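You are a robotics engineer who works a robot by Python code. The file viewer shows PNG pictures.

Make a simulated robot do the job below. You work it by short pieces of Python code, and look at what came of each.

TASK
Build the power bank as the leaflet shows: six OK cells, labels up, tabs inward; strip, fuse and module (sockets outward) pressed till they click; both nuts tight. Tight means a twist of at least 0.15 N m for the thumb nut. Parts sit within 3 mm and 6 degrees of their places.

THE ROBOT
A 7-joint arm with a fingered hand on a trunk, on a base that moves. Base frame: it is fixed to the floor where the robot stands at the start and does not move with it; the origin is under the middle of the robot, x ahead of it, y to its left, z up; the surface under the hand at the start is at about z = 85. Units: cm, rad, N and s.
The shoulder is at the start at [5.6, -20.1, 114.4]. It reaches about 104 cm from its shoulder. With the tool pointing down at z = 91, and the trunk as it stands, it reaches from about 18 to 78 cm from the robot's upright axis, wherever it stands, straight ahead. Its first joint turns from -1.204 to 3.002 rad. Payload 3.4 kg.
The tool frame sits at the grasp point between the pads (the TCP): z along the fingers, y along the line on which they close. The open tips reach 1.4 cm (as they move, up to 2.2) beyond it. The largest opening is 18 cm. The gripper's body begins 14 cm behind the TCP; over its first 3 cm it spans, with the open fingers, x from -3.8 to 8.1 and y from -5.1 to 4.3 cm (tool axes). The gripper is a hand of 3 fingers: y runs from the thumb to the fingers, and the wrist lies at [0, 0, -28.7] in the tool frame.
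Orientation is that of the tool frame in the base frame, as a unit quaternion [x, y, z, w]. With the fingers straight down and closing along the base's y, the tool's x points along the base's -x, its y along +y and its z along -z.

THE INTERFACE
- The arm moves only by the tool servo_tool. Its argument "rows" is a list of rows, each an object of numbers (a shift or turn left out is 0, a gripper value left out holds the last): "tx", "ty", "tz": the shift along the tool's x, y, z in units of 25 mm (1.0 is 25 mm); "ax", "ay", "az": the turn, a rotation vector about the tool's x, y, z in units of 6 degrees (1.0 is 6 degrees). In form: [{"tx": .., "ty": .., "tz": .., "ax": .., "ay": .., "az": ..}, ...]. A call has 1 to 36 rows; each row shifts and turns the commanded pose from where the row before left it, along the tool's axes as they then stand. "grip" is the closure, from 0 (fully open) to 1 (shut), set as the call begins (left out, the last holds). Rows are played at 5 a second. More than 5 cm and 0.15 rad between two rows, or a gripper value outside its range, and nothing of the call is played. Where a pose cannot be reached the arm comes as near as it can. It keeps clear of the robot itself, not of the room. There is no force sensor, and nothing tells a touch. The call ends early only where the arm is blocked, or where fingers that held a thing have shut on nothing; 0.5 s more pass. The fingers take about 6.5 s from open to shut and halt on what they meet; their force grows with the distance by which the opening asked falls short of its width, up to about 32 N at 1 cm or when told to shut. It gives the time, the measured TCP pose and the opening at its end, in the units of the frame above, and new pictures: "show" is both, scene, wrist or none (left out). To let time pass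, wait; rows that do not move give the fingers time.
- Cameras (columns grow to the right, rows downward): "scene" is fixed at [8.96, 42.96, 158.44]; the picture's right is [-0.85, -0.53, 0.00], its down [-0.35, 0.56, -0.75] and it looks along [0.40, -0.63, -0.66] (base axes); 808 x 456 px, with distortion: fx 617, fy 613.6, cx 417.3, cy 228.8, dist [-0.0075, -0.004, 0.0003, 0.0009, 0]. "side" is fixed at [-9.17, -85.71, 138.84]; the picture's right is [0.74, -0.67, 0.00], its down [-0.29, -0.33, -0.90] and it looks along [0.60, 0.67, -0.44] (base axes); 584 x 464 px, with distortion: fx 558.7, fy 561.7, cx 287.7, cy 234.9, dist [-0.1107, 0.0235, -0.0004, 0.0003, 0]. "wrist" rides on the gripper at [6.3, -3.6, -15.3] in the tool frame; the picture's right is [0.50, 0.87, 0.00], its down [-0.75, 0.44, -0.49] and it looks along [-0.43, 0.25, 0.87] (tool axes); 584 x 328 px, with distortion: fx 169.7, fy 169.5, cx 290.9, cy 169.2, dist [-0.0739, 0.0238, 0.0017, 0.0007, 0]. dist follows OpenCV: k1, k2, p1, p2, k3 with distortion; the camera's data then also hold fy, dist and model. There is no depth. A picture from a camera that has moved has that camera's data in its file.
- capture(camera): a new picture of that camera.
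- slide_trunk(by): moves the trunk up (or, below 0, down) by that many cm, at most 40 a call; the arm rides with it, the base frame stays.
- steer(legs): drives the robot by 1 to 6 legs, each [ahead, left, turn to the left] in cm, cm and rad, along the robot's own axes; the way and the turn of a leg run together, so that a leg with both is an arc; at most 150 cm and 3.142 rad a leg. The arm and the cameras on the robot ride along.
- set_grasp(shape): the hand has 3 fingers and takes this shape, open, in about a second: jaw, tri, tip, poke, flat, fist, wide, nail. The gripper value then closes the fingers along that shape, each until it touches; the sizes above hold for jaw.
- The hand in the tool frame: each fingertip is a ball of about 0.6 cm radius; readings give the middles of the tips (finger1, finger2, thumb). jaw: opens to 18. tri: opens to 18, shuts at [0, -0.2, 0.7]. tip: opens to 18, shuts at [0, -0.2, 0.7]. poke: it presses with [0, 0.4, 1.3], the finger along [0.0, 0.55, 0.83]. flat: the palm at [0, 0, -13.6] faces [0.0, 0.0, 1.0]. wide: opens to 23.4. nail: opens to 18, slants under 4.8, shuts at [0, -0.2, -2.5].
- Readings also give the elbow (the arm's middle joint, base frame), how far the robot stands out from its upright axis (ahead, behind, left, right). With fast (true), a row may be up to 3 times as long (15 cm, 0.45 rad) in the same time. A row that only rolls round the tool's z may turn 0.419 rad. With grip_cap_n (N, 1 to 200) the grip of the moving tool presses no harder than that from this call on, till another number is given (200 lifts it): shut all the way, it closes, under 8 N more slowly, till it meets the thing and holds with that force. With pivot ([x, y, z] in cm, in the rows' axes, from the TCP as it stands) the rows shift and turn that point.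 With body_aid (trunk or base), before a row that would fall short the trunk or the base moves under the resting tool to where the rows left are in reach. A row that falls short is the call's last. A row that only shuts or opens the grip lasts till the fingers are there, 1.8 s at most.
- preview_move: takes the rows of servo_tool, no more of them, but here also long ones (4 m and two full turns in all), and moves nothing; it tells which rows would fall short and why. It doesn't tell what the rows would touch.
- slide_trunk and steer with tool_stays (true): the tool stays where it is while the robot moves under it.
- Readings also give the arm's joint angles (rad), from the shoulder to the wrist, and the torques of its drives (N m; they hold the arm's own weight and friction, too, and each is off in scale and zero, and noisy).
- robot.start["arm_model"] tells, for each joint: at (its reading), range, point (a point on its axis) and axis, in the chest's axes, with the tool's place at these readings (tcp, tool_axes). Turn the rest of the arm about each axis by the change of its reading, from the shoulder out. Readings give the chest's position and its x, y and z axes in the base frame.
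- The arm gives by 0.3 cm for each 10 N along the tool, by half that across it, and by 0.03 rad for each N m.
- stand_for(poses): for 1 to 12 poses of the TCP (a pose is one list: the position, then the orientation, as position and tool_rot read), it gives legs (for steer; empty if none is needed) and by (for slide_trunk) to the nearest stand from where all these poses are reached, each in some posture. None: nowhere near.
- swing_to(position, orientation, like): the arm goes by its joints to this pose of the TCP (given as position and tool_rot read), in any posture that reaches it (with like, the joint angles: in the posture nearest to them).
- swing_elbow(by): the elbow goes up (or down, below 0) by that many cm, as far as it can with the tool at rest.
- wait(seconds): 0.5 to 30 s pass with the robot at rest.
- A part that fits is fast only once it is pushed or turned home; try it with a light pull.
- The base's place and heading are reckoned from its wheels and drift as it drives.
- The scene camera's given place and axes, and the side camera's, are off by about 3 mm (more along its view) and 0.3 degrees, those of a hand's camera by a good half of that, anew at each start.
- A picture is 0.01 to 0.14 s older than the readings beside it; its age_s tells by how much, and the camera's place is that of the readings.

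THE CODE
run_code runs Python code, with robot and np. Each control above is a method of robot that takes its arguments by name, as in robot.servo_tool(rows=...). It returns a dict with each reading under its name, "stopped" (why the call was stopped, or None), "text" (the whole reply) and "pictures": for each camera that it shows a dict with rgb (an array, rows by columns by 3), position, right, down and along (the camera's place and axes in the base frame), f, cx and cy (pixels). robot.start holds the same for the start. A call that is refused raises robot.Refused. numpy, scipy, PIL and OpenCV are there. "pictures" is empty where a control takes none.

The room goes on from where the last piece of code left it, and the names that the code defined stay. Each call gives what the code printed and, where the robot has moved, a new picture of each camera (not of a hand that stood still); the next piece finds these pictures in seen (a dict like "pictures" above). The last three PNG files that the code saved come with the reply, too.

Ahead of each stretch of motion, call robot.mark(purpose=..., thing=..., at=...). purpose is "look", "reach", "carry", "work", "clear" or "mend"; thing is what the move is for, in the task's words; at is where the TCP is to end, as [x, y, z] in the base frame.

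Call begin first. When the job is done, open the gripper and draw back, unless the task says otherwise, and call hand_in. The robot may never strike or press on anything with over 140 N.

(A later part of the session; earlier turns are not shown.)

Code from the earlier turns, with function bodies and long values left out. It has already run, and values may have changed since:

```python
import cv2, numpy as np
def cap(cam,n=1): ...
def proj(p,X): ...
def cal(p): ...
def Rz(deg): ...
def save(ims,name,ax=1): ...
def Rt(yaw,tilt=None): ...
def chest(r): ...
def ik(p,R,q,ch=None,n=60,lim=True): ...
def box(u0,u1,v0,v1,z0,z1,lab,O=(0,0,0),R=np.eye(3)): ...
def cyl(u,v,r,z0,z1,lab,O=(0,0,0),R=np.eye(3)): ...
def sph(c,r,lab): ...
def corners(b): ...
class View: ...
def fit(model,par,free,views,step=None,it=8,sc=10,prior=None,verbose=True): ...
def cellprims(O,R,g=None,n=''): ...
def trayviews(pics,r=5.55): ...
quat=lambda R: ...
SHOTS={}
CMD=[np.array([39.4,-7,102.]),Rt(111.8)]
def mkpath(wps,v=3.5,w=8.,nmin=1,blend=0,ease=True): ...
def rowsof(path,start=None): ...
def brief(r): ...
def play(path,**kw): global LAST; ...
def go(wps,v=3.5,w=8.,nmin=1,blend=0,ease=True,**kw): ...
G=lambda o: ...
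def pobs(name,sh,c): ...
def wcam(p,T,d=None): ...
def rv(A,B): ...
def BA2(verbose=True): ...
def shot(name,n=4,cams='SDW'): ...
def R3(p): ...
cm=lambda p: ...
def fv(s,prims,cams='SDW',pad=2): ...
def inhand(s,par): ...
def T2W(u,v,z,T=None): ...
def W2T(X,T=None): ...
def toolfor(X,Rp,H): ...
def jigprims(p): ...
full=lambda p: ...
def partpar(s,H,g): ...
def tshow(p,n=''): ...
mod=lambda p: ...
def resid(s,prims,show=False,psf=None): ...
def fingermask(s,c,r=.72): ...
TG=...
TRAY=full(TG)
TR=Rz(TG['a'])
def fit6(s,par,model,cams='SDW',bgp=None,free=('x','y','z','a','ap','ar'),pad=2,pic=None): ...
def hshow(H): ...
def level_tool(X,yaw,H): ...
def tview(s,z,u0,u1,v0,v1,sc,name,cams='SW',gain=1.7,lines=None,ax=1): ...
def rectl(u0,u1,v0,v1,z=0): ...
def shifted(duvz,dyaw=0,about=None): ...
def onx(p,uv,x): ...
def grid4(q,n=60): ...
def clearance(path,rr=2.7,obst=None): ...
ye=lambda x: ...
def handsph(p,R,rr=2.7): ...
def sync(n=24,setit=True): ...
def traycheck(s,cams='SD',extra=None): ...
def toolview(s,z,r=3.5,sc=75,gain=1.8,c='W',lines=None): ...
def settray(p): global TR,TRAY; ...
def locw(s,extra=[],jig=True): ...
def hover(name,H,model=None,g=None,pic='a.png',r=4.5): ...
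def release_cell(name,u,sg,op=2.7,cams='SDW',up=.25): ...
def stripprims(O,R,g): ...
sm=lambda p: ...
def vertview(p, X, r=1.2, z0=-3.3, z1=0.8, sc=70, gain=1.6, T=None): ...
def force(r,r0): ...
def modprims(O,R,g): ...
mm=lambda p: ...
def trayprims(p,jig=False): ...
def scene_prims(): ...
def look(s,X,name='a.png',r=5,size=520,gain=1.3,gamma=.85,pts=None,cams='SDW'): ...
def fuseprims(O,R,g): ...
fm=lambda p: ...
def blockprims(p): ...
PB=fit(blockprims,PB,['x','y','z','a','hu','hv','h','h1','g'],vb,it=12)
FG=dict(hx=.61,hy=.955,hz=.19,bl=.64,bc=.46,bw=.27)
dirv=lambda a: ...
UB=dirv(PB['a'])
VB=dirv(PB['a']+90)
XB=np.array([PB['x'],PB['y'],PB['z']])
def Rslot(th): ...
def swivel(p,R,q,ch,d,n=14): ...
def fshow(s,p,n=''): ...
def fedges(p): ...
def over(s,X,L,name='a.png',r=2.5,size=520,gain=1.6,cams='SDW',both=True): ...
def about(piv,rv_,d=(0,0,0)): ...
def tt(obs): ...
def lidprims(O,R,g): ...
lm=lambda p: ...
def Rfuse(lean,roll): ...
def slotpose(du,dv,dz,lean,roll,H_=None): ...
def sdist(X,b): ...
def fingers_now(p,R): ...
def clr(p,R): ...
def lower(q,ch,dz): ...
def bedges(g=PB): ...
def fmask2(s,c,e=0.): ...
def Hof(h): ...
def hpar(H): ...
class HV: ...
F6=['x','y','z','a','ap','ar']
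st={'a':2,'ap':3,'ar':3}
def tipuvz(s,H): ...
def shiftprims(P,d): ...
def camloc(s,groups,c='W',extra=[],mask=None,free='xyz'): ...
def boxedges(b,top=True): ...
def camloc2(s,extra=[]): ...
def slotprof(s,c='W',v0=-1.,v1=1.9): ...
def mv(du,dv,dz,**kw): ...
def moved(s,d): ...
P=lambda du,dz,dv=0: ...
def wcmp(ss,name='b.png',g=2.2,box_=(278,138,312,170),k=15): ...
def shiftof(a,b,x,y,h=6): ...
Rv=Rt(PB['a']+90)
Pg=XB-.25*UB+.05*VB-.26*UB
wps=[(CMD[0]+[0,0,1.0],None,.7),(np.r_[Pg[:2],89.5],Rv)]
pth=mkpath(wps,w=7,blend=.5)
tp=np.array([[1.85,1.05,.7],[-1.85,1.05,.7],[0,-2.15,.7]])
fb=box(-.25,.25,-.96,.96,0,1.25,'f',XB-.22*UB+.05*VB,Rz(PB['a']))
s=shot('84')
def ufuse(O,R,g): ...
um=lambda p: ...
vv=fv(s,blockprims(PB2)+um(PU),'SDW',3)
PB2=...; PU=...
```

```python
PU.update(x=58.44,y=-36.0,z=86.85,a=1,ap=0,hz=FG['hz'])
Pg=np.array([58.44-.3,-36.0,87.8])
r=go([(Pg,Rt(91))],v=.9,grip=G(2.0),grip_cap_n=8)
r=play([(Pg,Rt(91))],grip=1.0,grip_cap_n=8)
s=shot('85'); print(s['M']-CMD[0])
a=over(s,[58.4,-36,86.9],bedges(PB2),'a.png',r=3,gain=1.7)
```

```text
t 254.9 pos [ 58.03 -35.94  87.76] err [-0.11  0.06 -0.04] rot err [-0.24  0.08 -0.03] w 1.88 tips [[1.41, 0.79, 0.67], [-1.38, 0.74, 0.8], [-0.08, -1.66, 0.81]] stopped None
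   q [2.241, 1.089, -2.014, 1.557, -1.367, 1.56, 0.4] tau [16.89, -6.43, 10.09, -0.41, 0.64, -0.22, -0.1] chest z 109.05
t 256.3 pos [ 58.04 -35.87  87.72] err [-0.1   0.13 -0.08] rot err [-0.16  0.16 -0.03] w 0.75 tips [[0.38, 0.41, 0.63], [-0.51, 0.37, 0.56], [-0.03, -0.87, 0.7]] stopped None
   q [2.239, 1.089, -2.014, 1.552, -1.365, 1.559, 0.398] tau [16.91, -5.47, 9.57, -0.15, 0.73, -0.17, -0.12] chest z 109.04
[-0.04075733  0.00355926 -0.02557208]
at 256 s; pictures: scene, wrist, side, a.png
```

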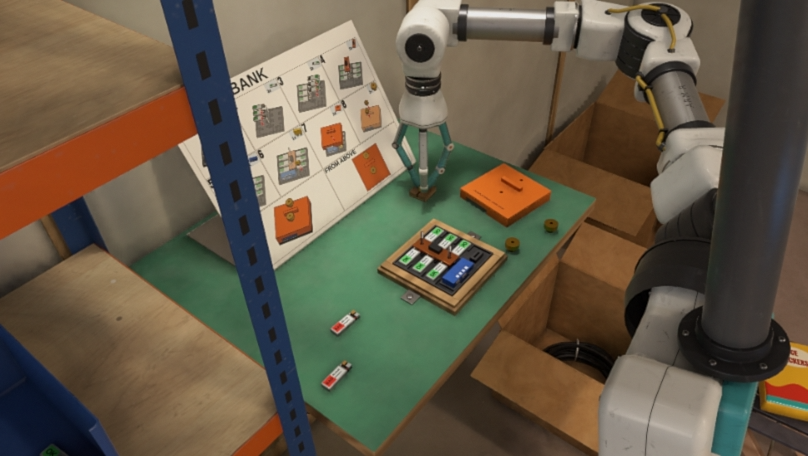

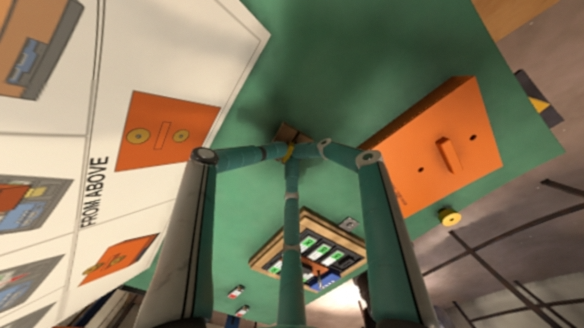

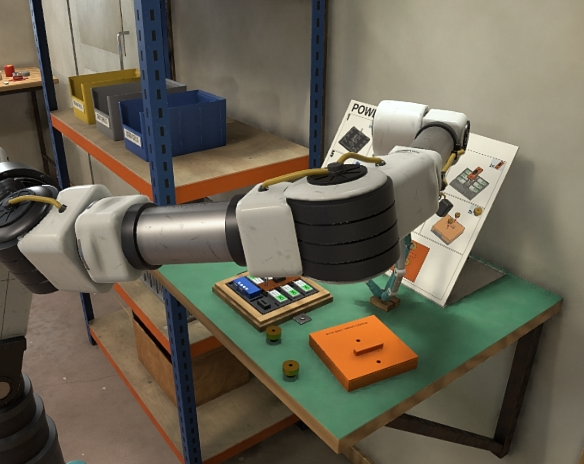

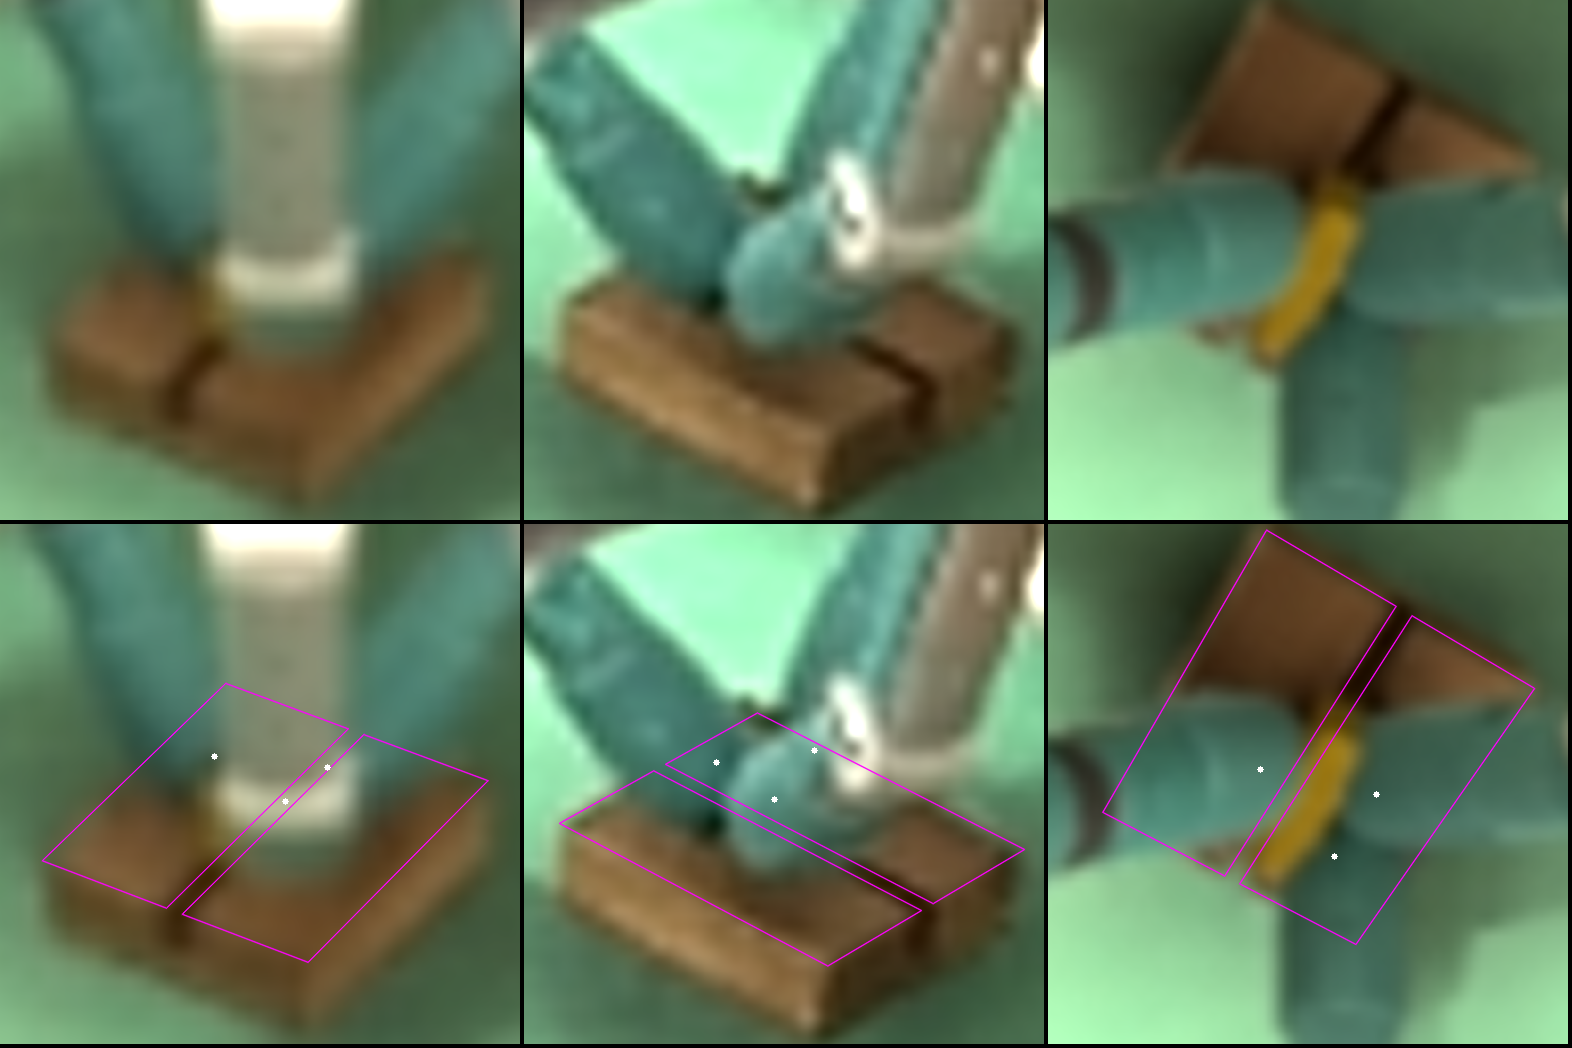

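```python
XH=T2W(TG['fu'],TG['fv'],TG['fh']); print(XH)
robot.mark(purpose='carry',thing='fuse',at=list(map(float,XH+[0,0,1.55])))
r=go([(Pg+[0,0,1.6],None)],v=.5)
s=shot('86'); print(s['M']-CMD[0])
p=dict(PU,x=58.38,z=PU['z']+1.6)
def uedges(p):
    O=np.array([p['x'],p['y'],p['z']]);R=R3(p);L=[]
    for b in um(p):
        for x in ((b[1][0],b[2][0]) if b[3]=='fbody' else (0,)):
            L.append(np.array([[x,b[1][1],b[1][2]],[x,b[2][1],b[1][2]],[x,b[2][1],b[2][2]],[x,b[1][1],b[2][2]],[x,b[1][1],b[1][2]]])@R.T+O)
    return L
a=over(s,[58.4,-36,87.6],bedges(PB2)+uedges(p),'a.png',r=3,gain=1.7)
```

```text
[ 40.6280168  -24.37317875  87.46222373]
t 258.0 pos [ 58.07 -35.94  89.33] err [-0.07  0.06 -0.07] rot err [-0.16  0.16 -0.03] w 0.78 tips [[0.59, 0.32, 0.6], [-0.46, 0.35, 0.6], [0.11, -0.96, 0.66]] stopped None
   q [2.257, 1.084, -2.0, 1.543, -1.356, 1.59, 0.394] tau [16.8, -6.73, 9.49, -0.43, 0.79, -0.08, -0.07] chest z 109.04
[-0.03386734  0.01772925 -0.05641308]
at 258 s; pictures: scene, wrist, side, a.png
```

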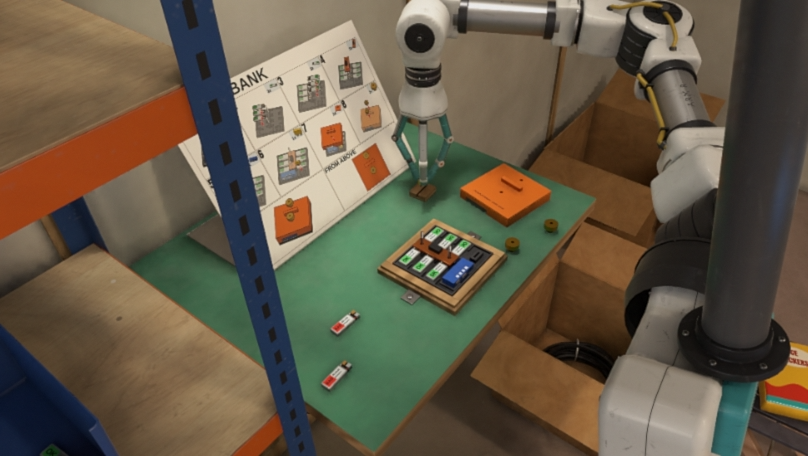

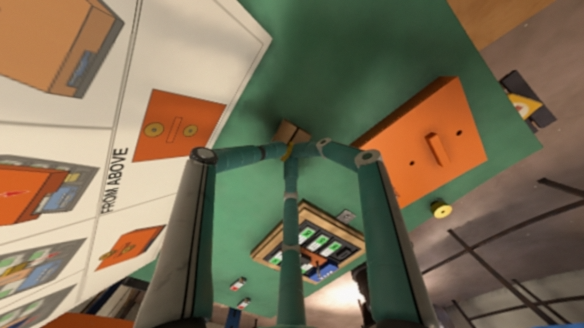

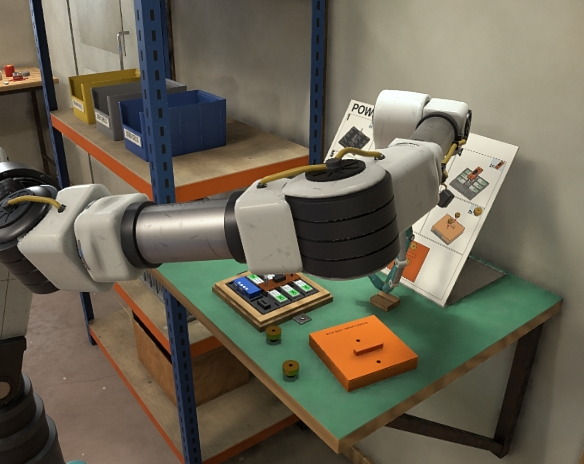

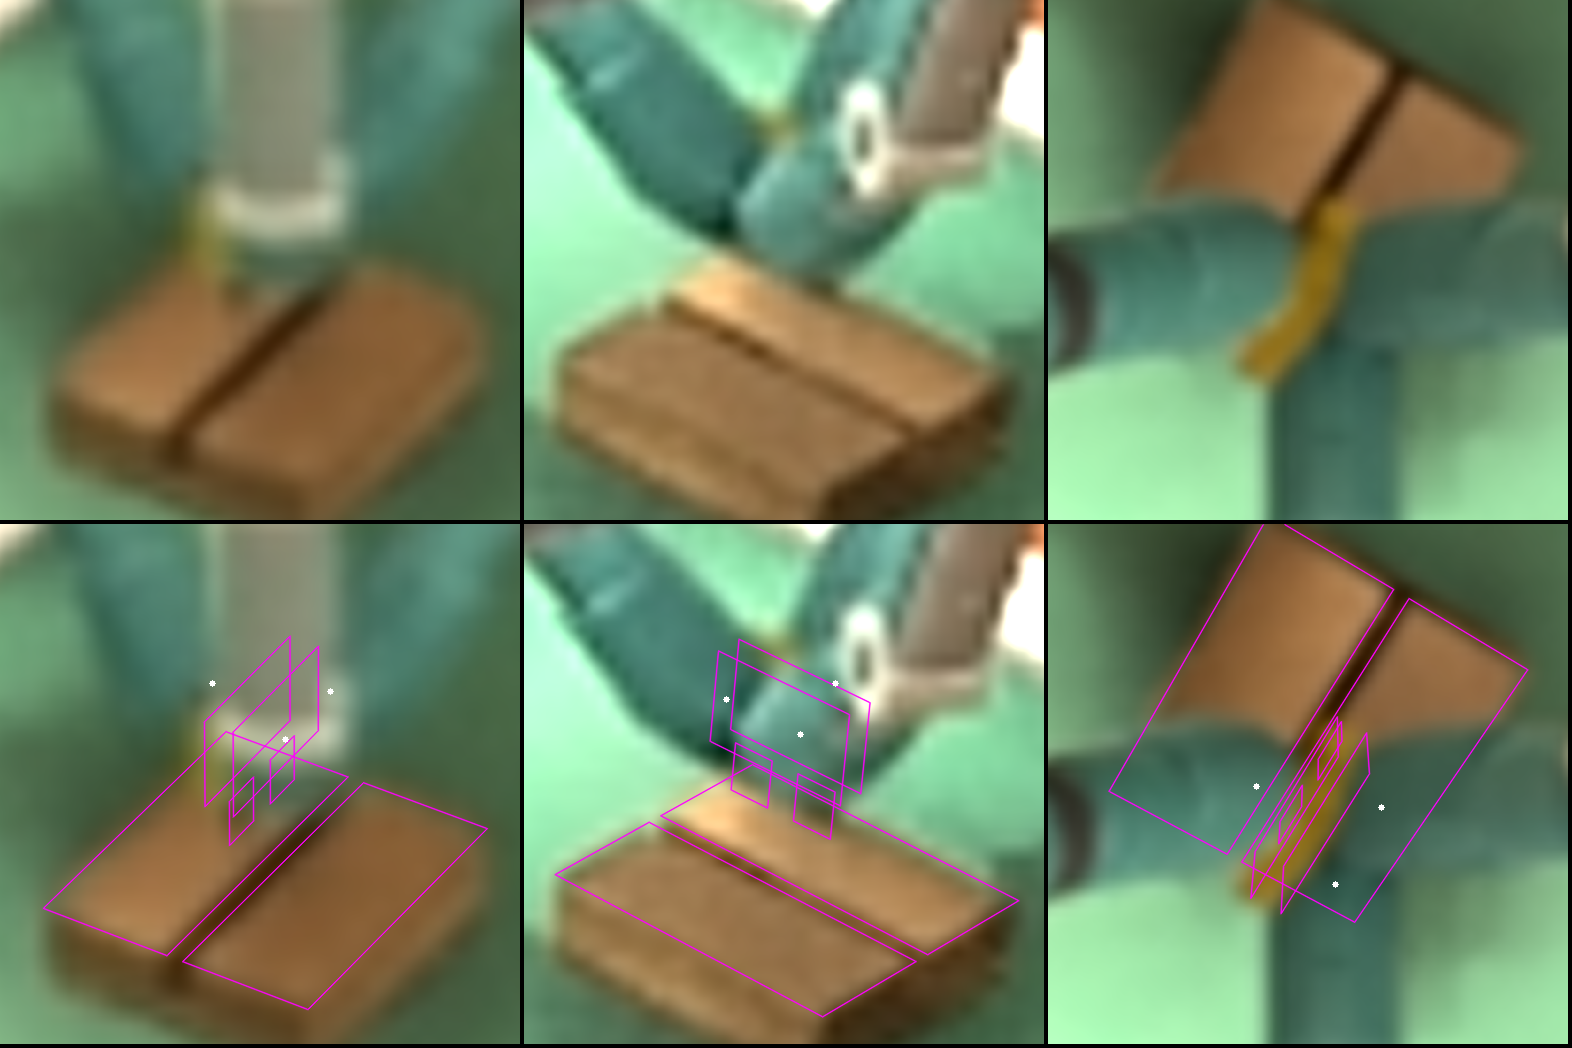

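```python
HU=inhand(s,dict(p))
LAST=robot.slide_trunk(by=7); brief(LAST); sync()
XH=T2W(TG['fu'],TG['fv'],TG['fh']); UT=TR[:,0]; VT=TR[:,1]
Rh=Rt(TG['a']+270); Ph=XH+.3*UT+[0,0,1.55+.65+1.0]
mid=lambda a,b,t: a+(b-a)*t
wps=[(mid(CMD[0],Ph+[0,0,3],.5)+[0,-1,0],Rt(178)),(Ph+[0,0,3],Rh),(Ph,Rh,1.2)]
pth=mkpath(wps,w=18,blend=.7)
studs=[box(u-.23,u+.23,-.23,.23,0,3.92,'s',T2W(0,0,0),TR) for u in (-1.11,4.49)]
for pp,RR in pth:
    h=handsph(pp,RR,1.1); print(pp.round(2),W2T(pp).round(2),[round(float((sdist(h[:,:3],b)-h[:,3]).min()),2) for b in studs])
r=go(wps,w=18,blend=.7,fast=True)
s=shot('87'); print(s['M']-CMD[0])
def hedges():
    f=lambda a,b: np.array([T2W(TG['fu']+i*a,TG['fv']+j*b,TG['fh']) for i,j in ((1,1),(1,-1),(-1,-1),(-1,1),(1,1))])
    return [f(TG['fw'],TG['fl']),f(TG['fsw'],TG['fsl'])]
p=partpar(s,HU,FG)
a=over(s,XH+[0,0,1.3],hedges()+uedges(p),'a.png',r=3,gain=2.2)
```

```text
t 259.6 pos [ 58.03 -36.07  91.24] err [-0.11 -0.07  1.84] rot err [-0.24 -0.41 -0.03] w 0.75 tips [[0.59, 0.32, 0.6], [-0.46, 0.35, 0.6], [0.11, -0.96, 0.66]] stopped None
   q [2.279, 1.084, -1.981, 1.539, -1.353, 1.621, 0.394] tau [16.46, -6.54, 9.7, -0.59, 0.73, -0.24, -0.03] chest z 109.04
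sync [ 58.09  -36.062  91.287] vs CMD [-0.05  -0.062  1.887] [-0.204 -0.465 -0.017] rms 0.029 tips [ 0.6   0.31  0.6  -0.5   0.3   0.61 -0.01 -0.99  0.7 ]
[ 57.69 -35.84  91.34] [ 13.87 -13.55   4.61] [14.87, 11.61]
[ 56.51 -35.17  91.51] [ 12.63 -12.99   4.78] [13.78, 11.08]
[ 54.84 -34.23  91.74] [ 10.88 -12.2    5.01] [12.91, 10.77]
[ 53.16 -33.29  91.97] [  9.13 -11.4    5.24] [12.39, 10.17]
[ 51.48 -32.34  92.2 ] [  7.38 -10.61   5.47] [11.4, 8.01]
[ 49.81 -31.35  92.43] [ 5.62 -9.77  5.71] [8.95, 6.53]
[ 48.13 -30.13  92.67] [ 3.85 -8.7   5.94] [6.81, 5.92]
[ 46.45 -28.8   92.9 ] [ 2.06 -7.51  6.17] [5.4, 6.3]
[ 44.77 -27.46  93.13] [ 0.27 -6.33  6.4 ] [4.88, 5.67]
[ 43.1  -26.13  93.36] [-1.51 -5.14  6.63] [4.04, 5.42]
[ 41.55 -24.9   93.49] [-3.16 -4.05  6.76] [3.12, 6.49]
[ 40.93 -24.4   92.86] [-3.82 -3.61  6.13] [2.65, 6.8]
[ 40.93 -24.4   91.73] [-3.83 -3.61  5.  ] [1.88, 6.3]
[ 40.93 -24.4   90.93] [-3.83 -3.61  4.2 ] [1.34, 6.04]
[ 40.93 -24.4   90.66] [-3.83 -3.61  3.93] [1.15, 5.94]
t 263.0 pos [ 40.92 -24.24  90.66] err [-0.01  0.16 -0.  ] rot err [ 0.08 -0.08  0.21] w 0.8 tips [[0.59, 0.32, 0.6], [-0.46, 0.35, 0.6], [0.11, -0.96, 0.66]] stopped None
   q [2.239, 1.199, -1.796, 2.169, -1.314, 1.656, -2.096] tau [11.75, -4.66, 8.06, -0.56, 0.68, -0.27, -0.06] chest z 109.04
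[-0.00346537  0.05747213  0.01891385]
at 263 s; pictures: scene, wrist, side, a.png
```

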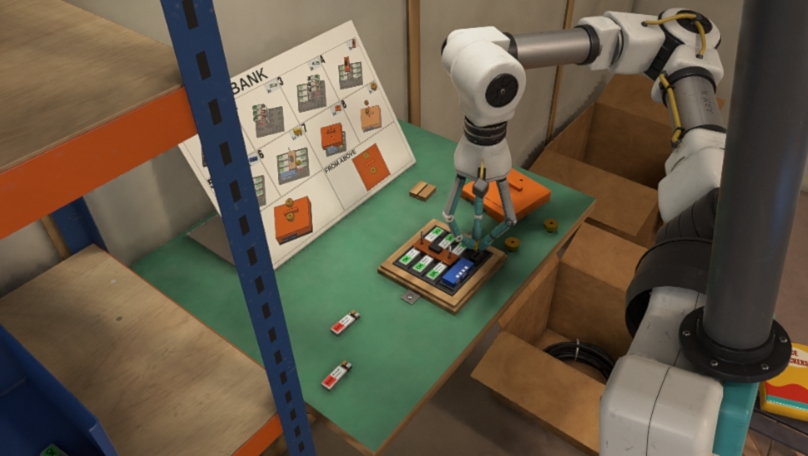

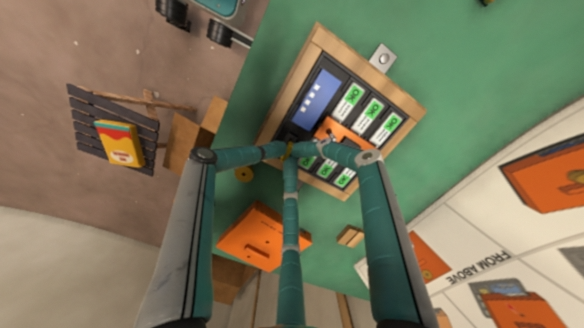

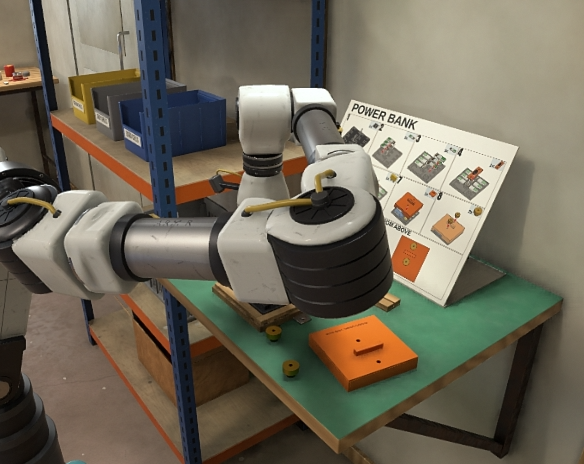

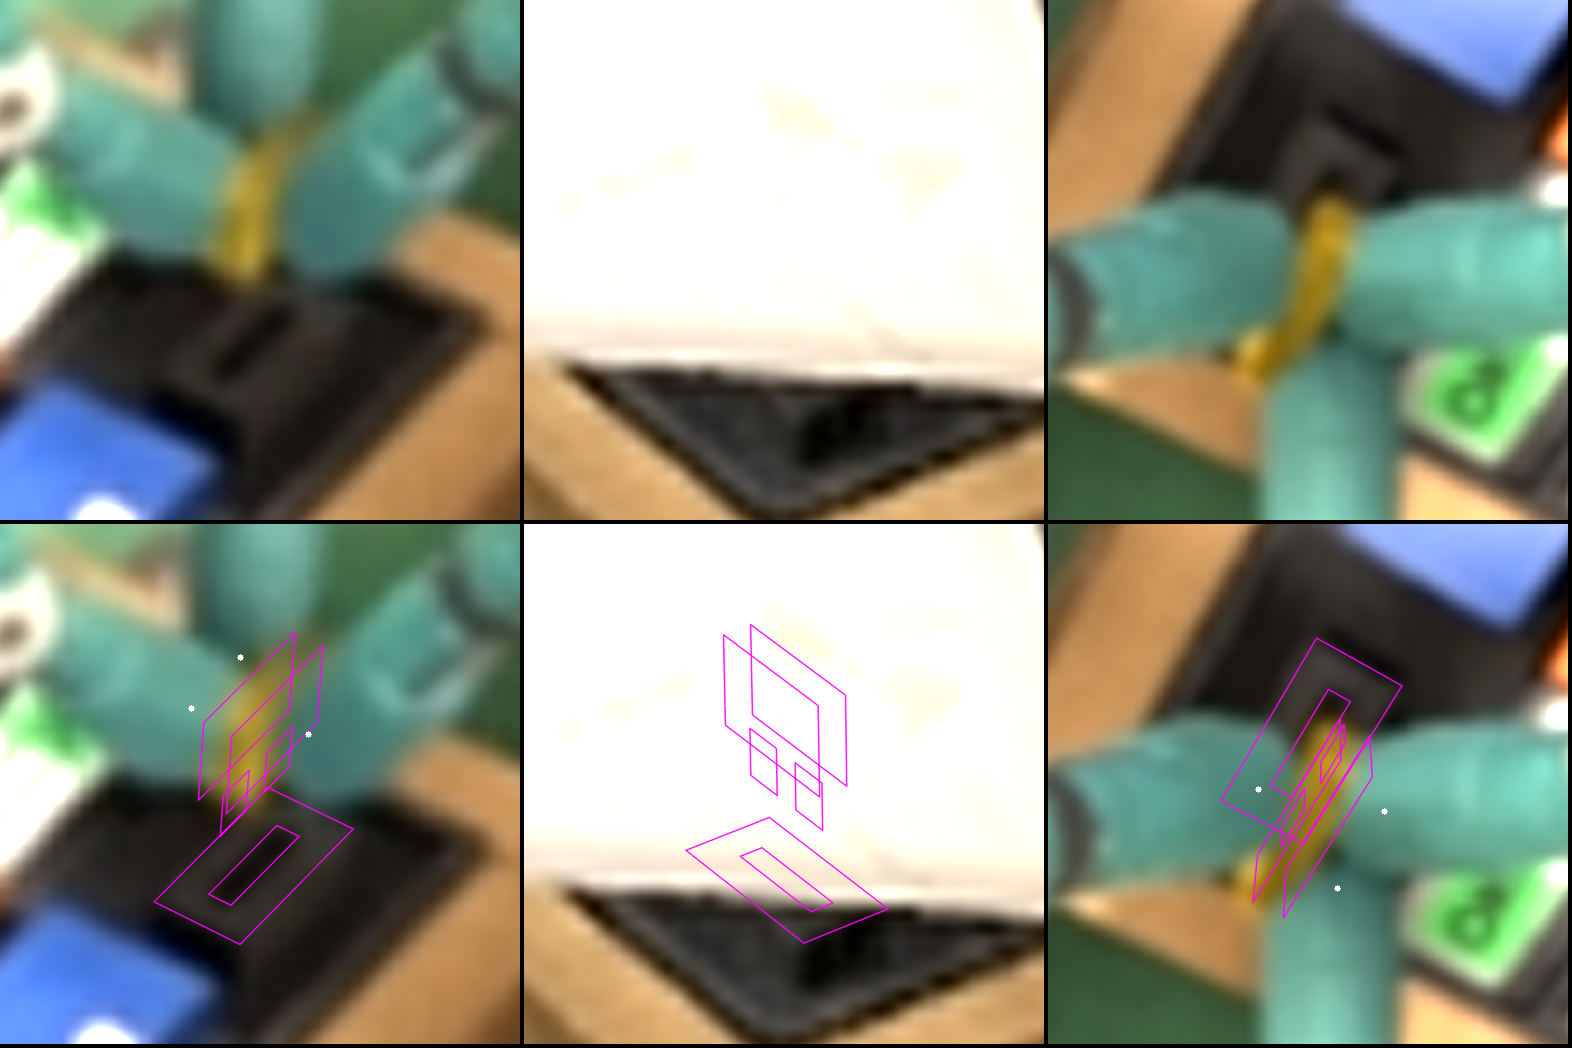

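```python
s87=s
LAST=robot.slide_trunk(by=7.5,tool_stays=True); print(LAST['text']); sync()
s=shot('88'); print(s['M']-CMD[0])
p=partpar(s,HU,FG)
a=over(s,XH+[0,0,1.3],hedges()+uedges(p),'a.png',r=3,gain=2.0)
```

```text
time_s: 264.9
position: [40.78, -24.32, 90.61]
tool_rot: [0.736, 0.677, 0.0, -0.001]
grip_width: 0.8
shape: jaw
fingertips: [[0.59, 0.32, 0.6], [-0.46, 0.35, 0.6], [0.11, -0.96, 0.66]]
joint angles: [2.042, 1.162, -1.929, 2.122, -1.456, 1.487, -2.128]
joint torques: [13.16, -4.4, 8.71, 0.3, 0.69, -0.29, -0.11]
elbow: [22.18, -54.25, 122.29]
trunk travel left (down, up): [-27.2, 27.0]
robot x, y, heading: [0.1, -0.09, -0.002]
stands out: [51.1, 25.6, 23.8, 62.6]
chest position: [3.23, -0.5, 116.83]
chest axes: [[0.9951, 0.0005, -0.0991], [0.0, 1.0, 0.0049], [0.0991, -0.0049, 0.9951]]
sync [ 40.865 -24.397  90.597] vs CMD [-0.062  0.003 -0.066] [-0.02  -0.008 -0.025] rms 0.03 tips [ 0.6   0.3   0.6  -0.51  0.31  0.6  -0.01 -1.    0.69]
[ 0.03268685  0.03446149 -0.06869334]
at 265 s; pictures: scene, wrist, side, a.png
```

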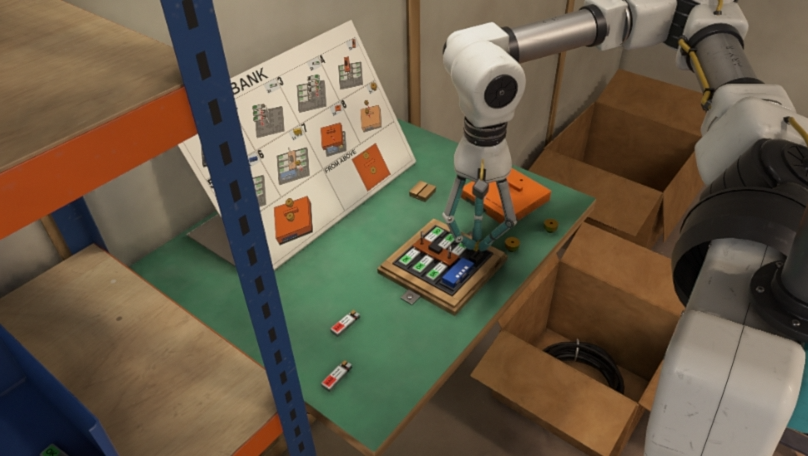

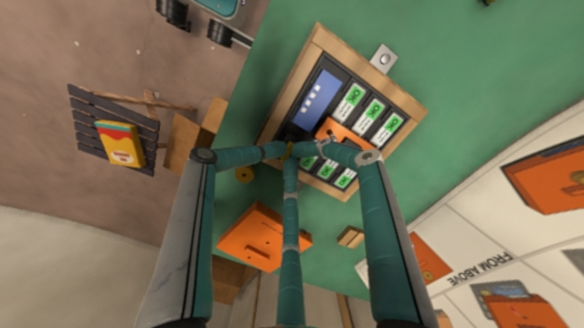

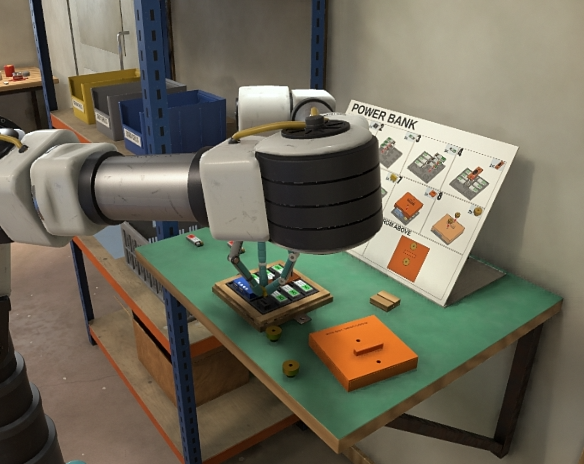

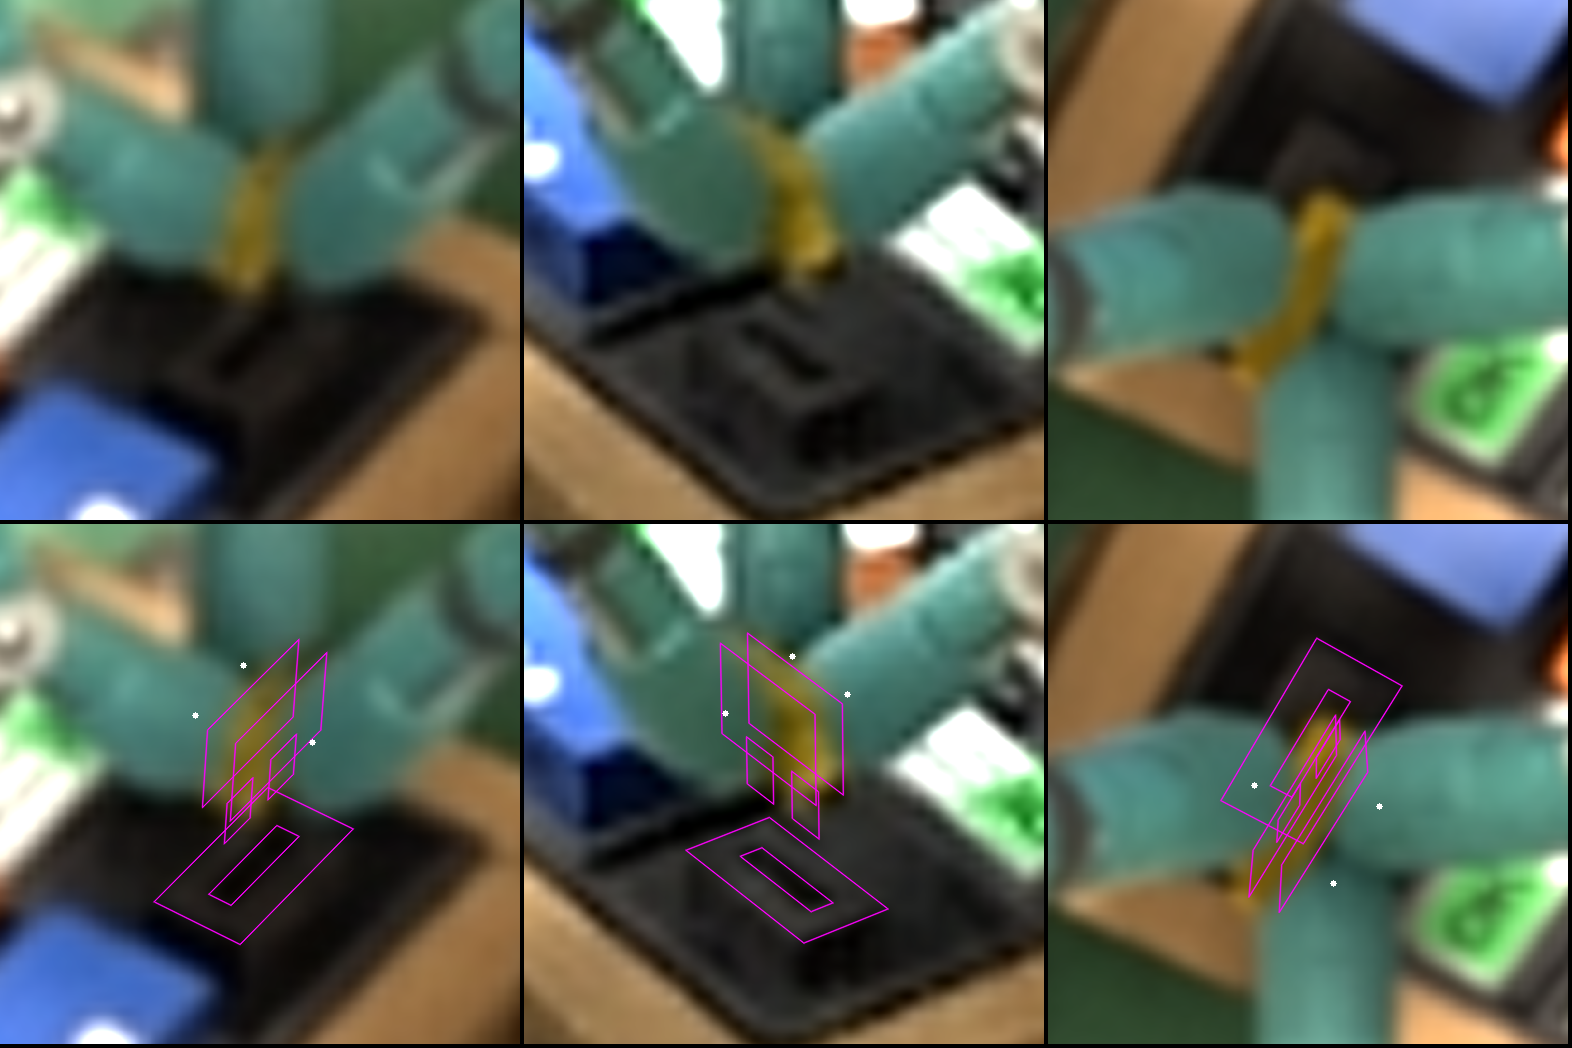

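```python
TIPS=np.array([[.6,.31,.6],[-.5,.31,.6],[0,-.99,.69]])
def fingprims(o,R,h,tips):
    P=[]
    for i,(t,a) in enumerate(zip(tips,(30,150,270))):
        e=dirv(a); sl=np.radians(h.get('asl',47)); d=e*np.sin(sl)+[0,0,-np.cos(sl)]
        t=t+[h.get('t%d%s'%(i,k),0) for k in 'xyz']
        for l,q in ((0,h.get('r0',.55)),(.4,h.get('r1',.66)),(.8,h.get('r2',.72)),(1.2,h.get('r2',.72)),(1.6,.72),(2.1,.7)): P.append(sph(o+R@(t+l*d),q,('f%d'%i,)*3))
    return P
class HF(HV):
    def prims(s,h):
        d=np.array([h.get('d'+k+str(s.key),0) for k in 'xyz'])
        return HV.prims(s,h)+fingprims(s.sh['TT'][0]+d,s.sh['TT'][1],h,TIPS)
nomask=lambda s,c: np.zeros(s[c]['rgb'].shape[:2],bool)
s88=s; holder=[b for b in TRAY if np.linalg.norm((b[1]+b[2])[:2]/2-[TG['fu'],TG['fv']])<1.3]; print(len(holder))
VV=[HF(SHOTS[k],c,HU,FG,um,bg=(holder if k!='86' else blockprims(PB2)),mask=nomask,key=(k if c!='W' else None),pad=2) for k,c in (('88','S'),('88','D'),('88','W'),('87','S'),('87','W'),('86','S'),('86','W'))]
h=hpar(HU); print(h); h.update(r0=.55,r1=.66,r2=.72,asl=47); h.update({'t%d%s'%(i,k):0 for i in range(3) for k in 'xyz'}); h.update({'d'+k+n:0 for k in 'xyz' for n in ('88','87','86')})
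h=fit(lambda h:h,h,['x','y','z','a','r0','r1','dx88','dy88','dz88','dx87','dy87','dx86','dy86'],VV,it=8,step=st)
h=fit(lambda h:h,h,F6+['r0','r1','r2','dx88','dy88','dz88','dx87','dy87','dx86','dy86']+['t%d%s'%(i,k) for i in range(3) for k in 'xy'],VV,it=12,step=st)
def utips(s,h,key):
    p=partpar(s,Hof(h),FG); O=np.array([p[k]+h.get('d'+k+key,0) for k in 'xyz'])
    X=O+np.array([[0,.73,-1.25],[0,0,-1.25],[0,-.73,-1.25],[0,0,.61]])@R3(p).T
    print('blade corners/mid/top rel holder',((X-XH)@TR).round(3).tolist(),{k:round(p[k],1) for k in ('a','ap','ar')})
utips(s,h,'88')
save([save([v.resid(h,8) for v in VV[:4]],None,0),save([v.resid(h,8) for v in VV[4:]],None,0)],'a.png');
```

```text
4
{'x': np.float64(0.008265274579279063), 'y': np.float64(-0.25455997010989106), 'z': np.float64(0.9318499162494981), 'a': np.float64(-90.04376624881482), 'ap': np.float64(-0.2793842910250049), 'ar': np.float64(0.09857111481994996)}
{'x': 0.049, 'y': -0.384, 'z': 0.629, 'a': -88.692, 'r0': 0.455, 'r1': 0.823, 'dx88': -0.025, 'dy88': 0.018, 'dz88': -0.189, 'dx87': -0.13, 'dy87': 0.165, 'dx86': 0.259, 'dy86': -0.559} rms 8.4
{'x': 0.006, 'y': -0.343, 'z': 0.741, 'a': -97.889, 'ap': -7.384, 'ar': -1.168, 'r0': 0.408, 'r1': 0.942, 'r2': 1.056, 'dx88': -0.036, 'dy88': -0.022, 'dz88': -0.177, 'dx87': -0.088, 'dy87': 0.084, 'dx86': 0.658, 'dy86': -0.874, 't0x': 0.053, 't0y': 0.176, 't1x': 0.105, 't1y': 0.267, 't2x': -0.009, 't2y': -0.156} rms 7.9
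blade corners/mid/top rel holder [[-0.391, -0.683, 0.942], [-0.289, 0.039, 0.957], [-0.187, 0.762, 0.973], [-0.055, -0.034, 2.801]] {'a': np.float64(167.1), 'ap': np.float64(-7.5), 'ar': np.float64(-1.2)}
at 265 s; pictures: a.png
```

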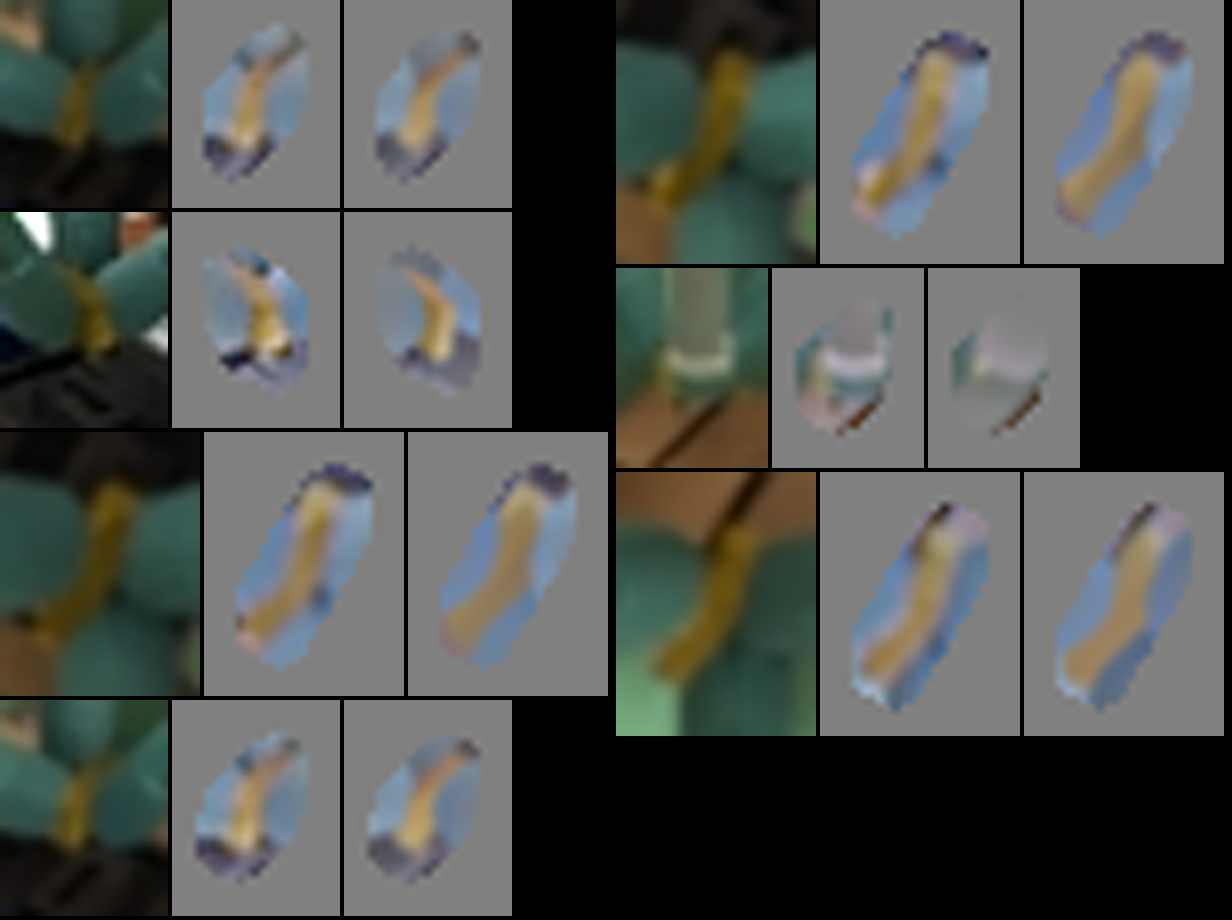

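```python
s=shot('89',n=16,cams='SDW'); 
for c,nm in (('S','scene'),('D','side')):
    q=cap(nm,24); s[c]['f32']=(q['f32']*3+s[c]['f32'])/4
def enh(pic,X,r=1.9,size=620,lo=8,hi=60,L=[],ref=None):
    p=cal(pic); u,v=proj(p,np.array(X,float)); h=r*p['f']/((np.array(X)-p['position'])@p['along']); k=size/(2*h)
    M=np.array([[1/k,0,u-h],[0,1/k,v-h]]); I=pic['f32'].astype(np.float32)
    im=cv2.warpAffine(I,M,(size,size),flags=cv2.INTER_LANCZOS4|cv2.WARP_INVERSE_MAP)
    im=np.ascontiguousarray((255*np.clip((im-lo)/(hi-lo),0,1)**.8).astype(np.uint8))
    for l in L: cv2.polylines(im,[np.int32((proj(p,np.array(l))-[u-h,v-h])*k*16)],False,(255,0,255),1,cv2.LINE_AA,4)
    return im
h=dict(hpar(HU),x=0,y=-.34,z=.85,ap=0); p=partpar(s,Hof(h),FG)
X=XH+[0,0,1.4]
save([save([enh(s['S'],X,L=L,size=520),enh(s['D'],X,L=L,size=520,lo=3),enh(s['W'],X+[0,0,.6],L=L,size=520,hi=110)],None) for L in ([],hedges()+uedges(p))],'a.png',0); utips(s,h,'')
```

```text
blade corners/mid/top rel holder [[-0.096, -0.721, 1.014], [-0.096, 0.009, 1.014], [-0.096, 0.739, 1.014], [-0.094, 0.01, 2.874]] {'a': np.float64(175.0), 'ap': np.float64(-0.1), 'ar': np.float64(0.0)}
at 265 s; pictures: a.png
```

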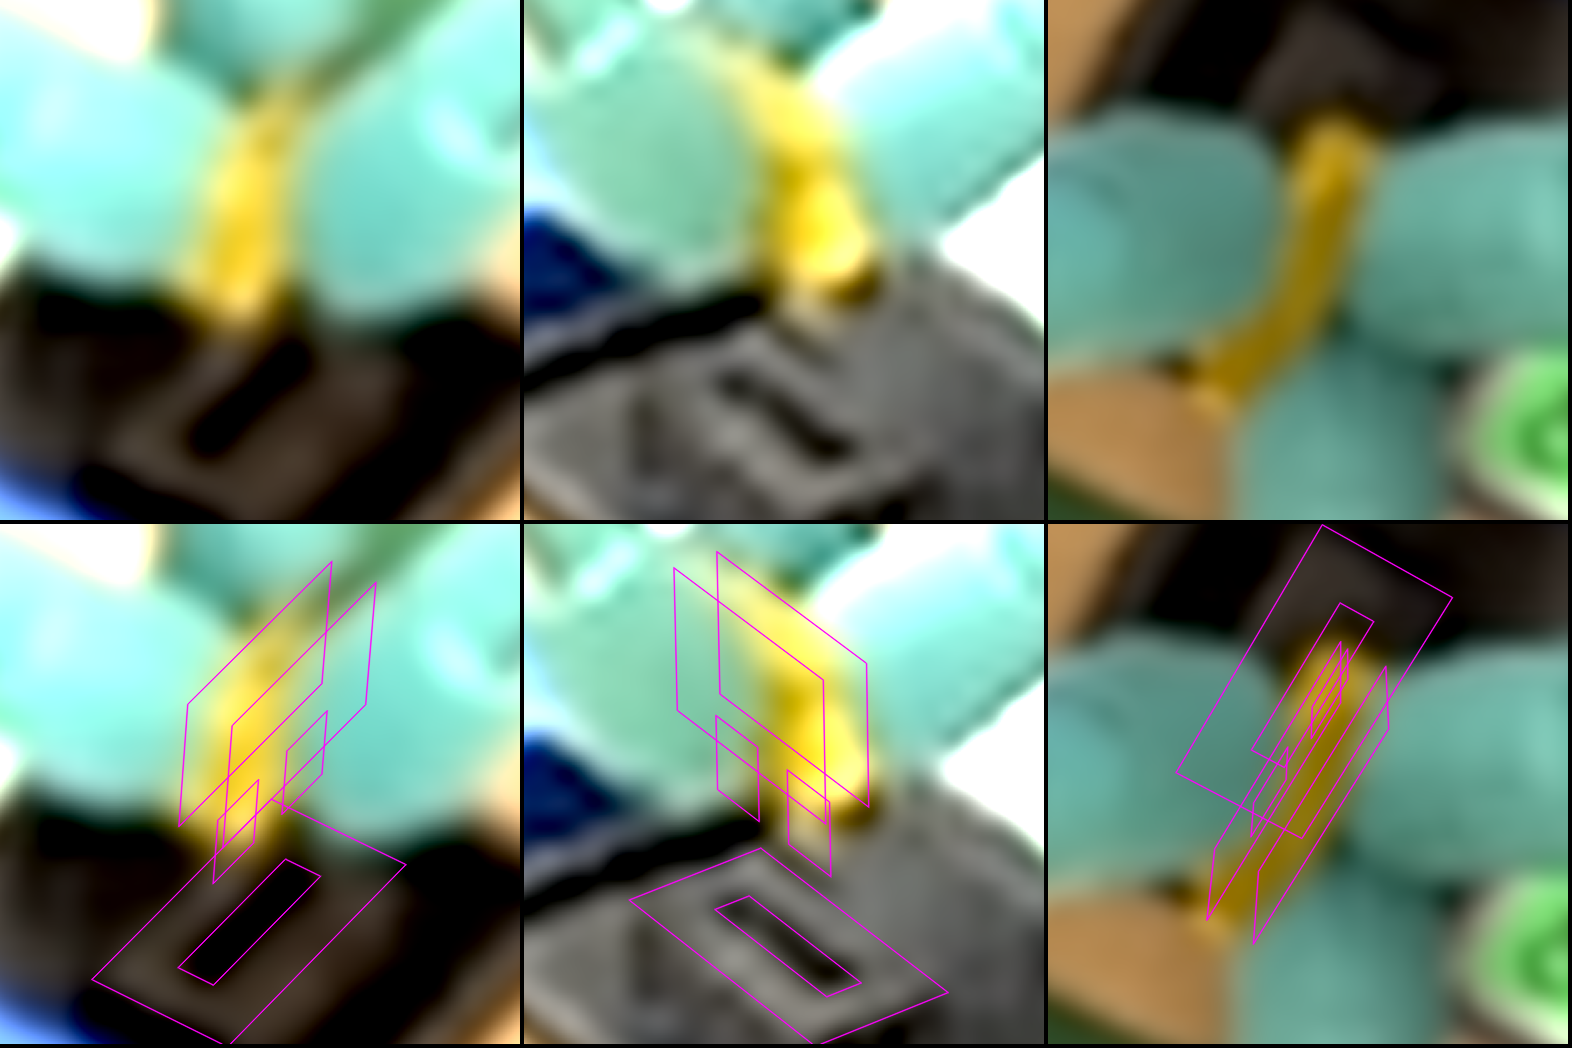

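```python
h.update(y=-.40); HU=Hof(h); s89=s; rfree=LAST
def mt(du,dv,dz,**kw): return go([(CMD[0]+du*UT+dv*VT+[0,0,dz],None)],**kw)
robot.mark(purpose='carry',thing='fuse',at=list(map(float,CMD[0]+.14*UT+[0,0,-1.65])))
r=go([(CMD[0]+.14*UT+.02*VT+[0,0,-.7],None,.5),(CMD[0]+.14*UT+.02*VT+[0,0,-1.28],None,.2)])
print(force(r,rfree))
def fcheck(name,ref):
    s=shot(name,n=12); print('M-CMD',((s['M']-CMD[0])@TR).round(3)); utips(s,h,''); p=partpar(s,HU,FG); X=XH+[0,0,.6]
    print('fuse shift in W',shiftof(ref['W'],s['W'],289,152,4),[shiftof(ref['W'],s['W'],x,y,4) for x,y in ((263,154),(322,147),(291,196))])
    save([save([enh(s['S'],X,L=L,size=520,hi=80),enh(s['D'],X,L=L,size=520,lo=3,hi=80),enh(s['W'],X+[0,0,.3],L=L,size=520,hi=110)],None) for L in ([],hedges()+uedges(p))],'a.png',0); return s
s=fcheck('90',s89)
```

```text
t 266.4 pos [ 40.91 -24.35  89.41] err [-0.1   0.04  0.09] rot err [ 0.1  -0.08  0.23] w 0.81 tips [[0.59, 0.32, 0.6], [-0.46, 0.35, 0.6], [0.11, -0.96, 0.66]] stopped None
   q [2.019, 1.162, -1.934, 2.121, -1.477, 1.468, -2.128] tau [12.7, -3.11, 7.76, 0.26, 0.41, -0.3, -0.16] chest z 116.84
[0.4 2.3 1.3]
M-CMD [0.018 0.048 0.161]
blade corners/mid/top rel holder [[-0.014, -0.698, -0.198], [-0.015, 0.032, -0.198], [-0.016, 0.762, -0.198], [-0.016, 0.032, 1.662]] {'a': np.float64(175.1), 'ap': np.float64(0.0), 'ar': np.float64(0.0)}
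fuse shift in W [ 0.03 -0.07] [array([-0.02,  0.27]), array([-0.03, -0.13]), array([ 0.  , -0.08])]
at 266 s; pictures: scene, wrist, side, a.png
```

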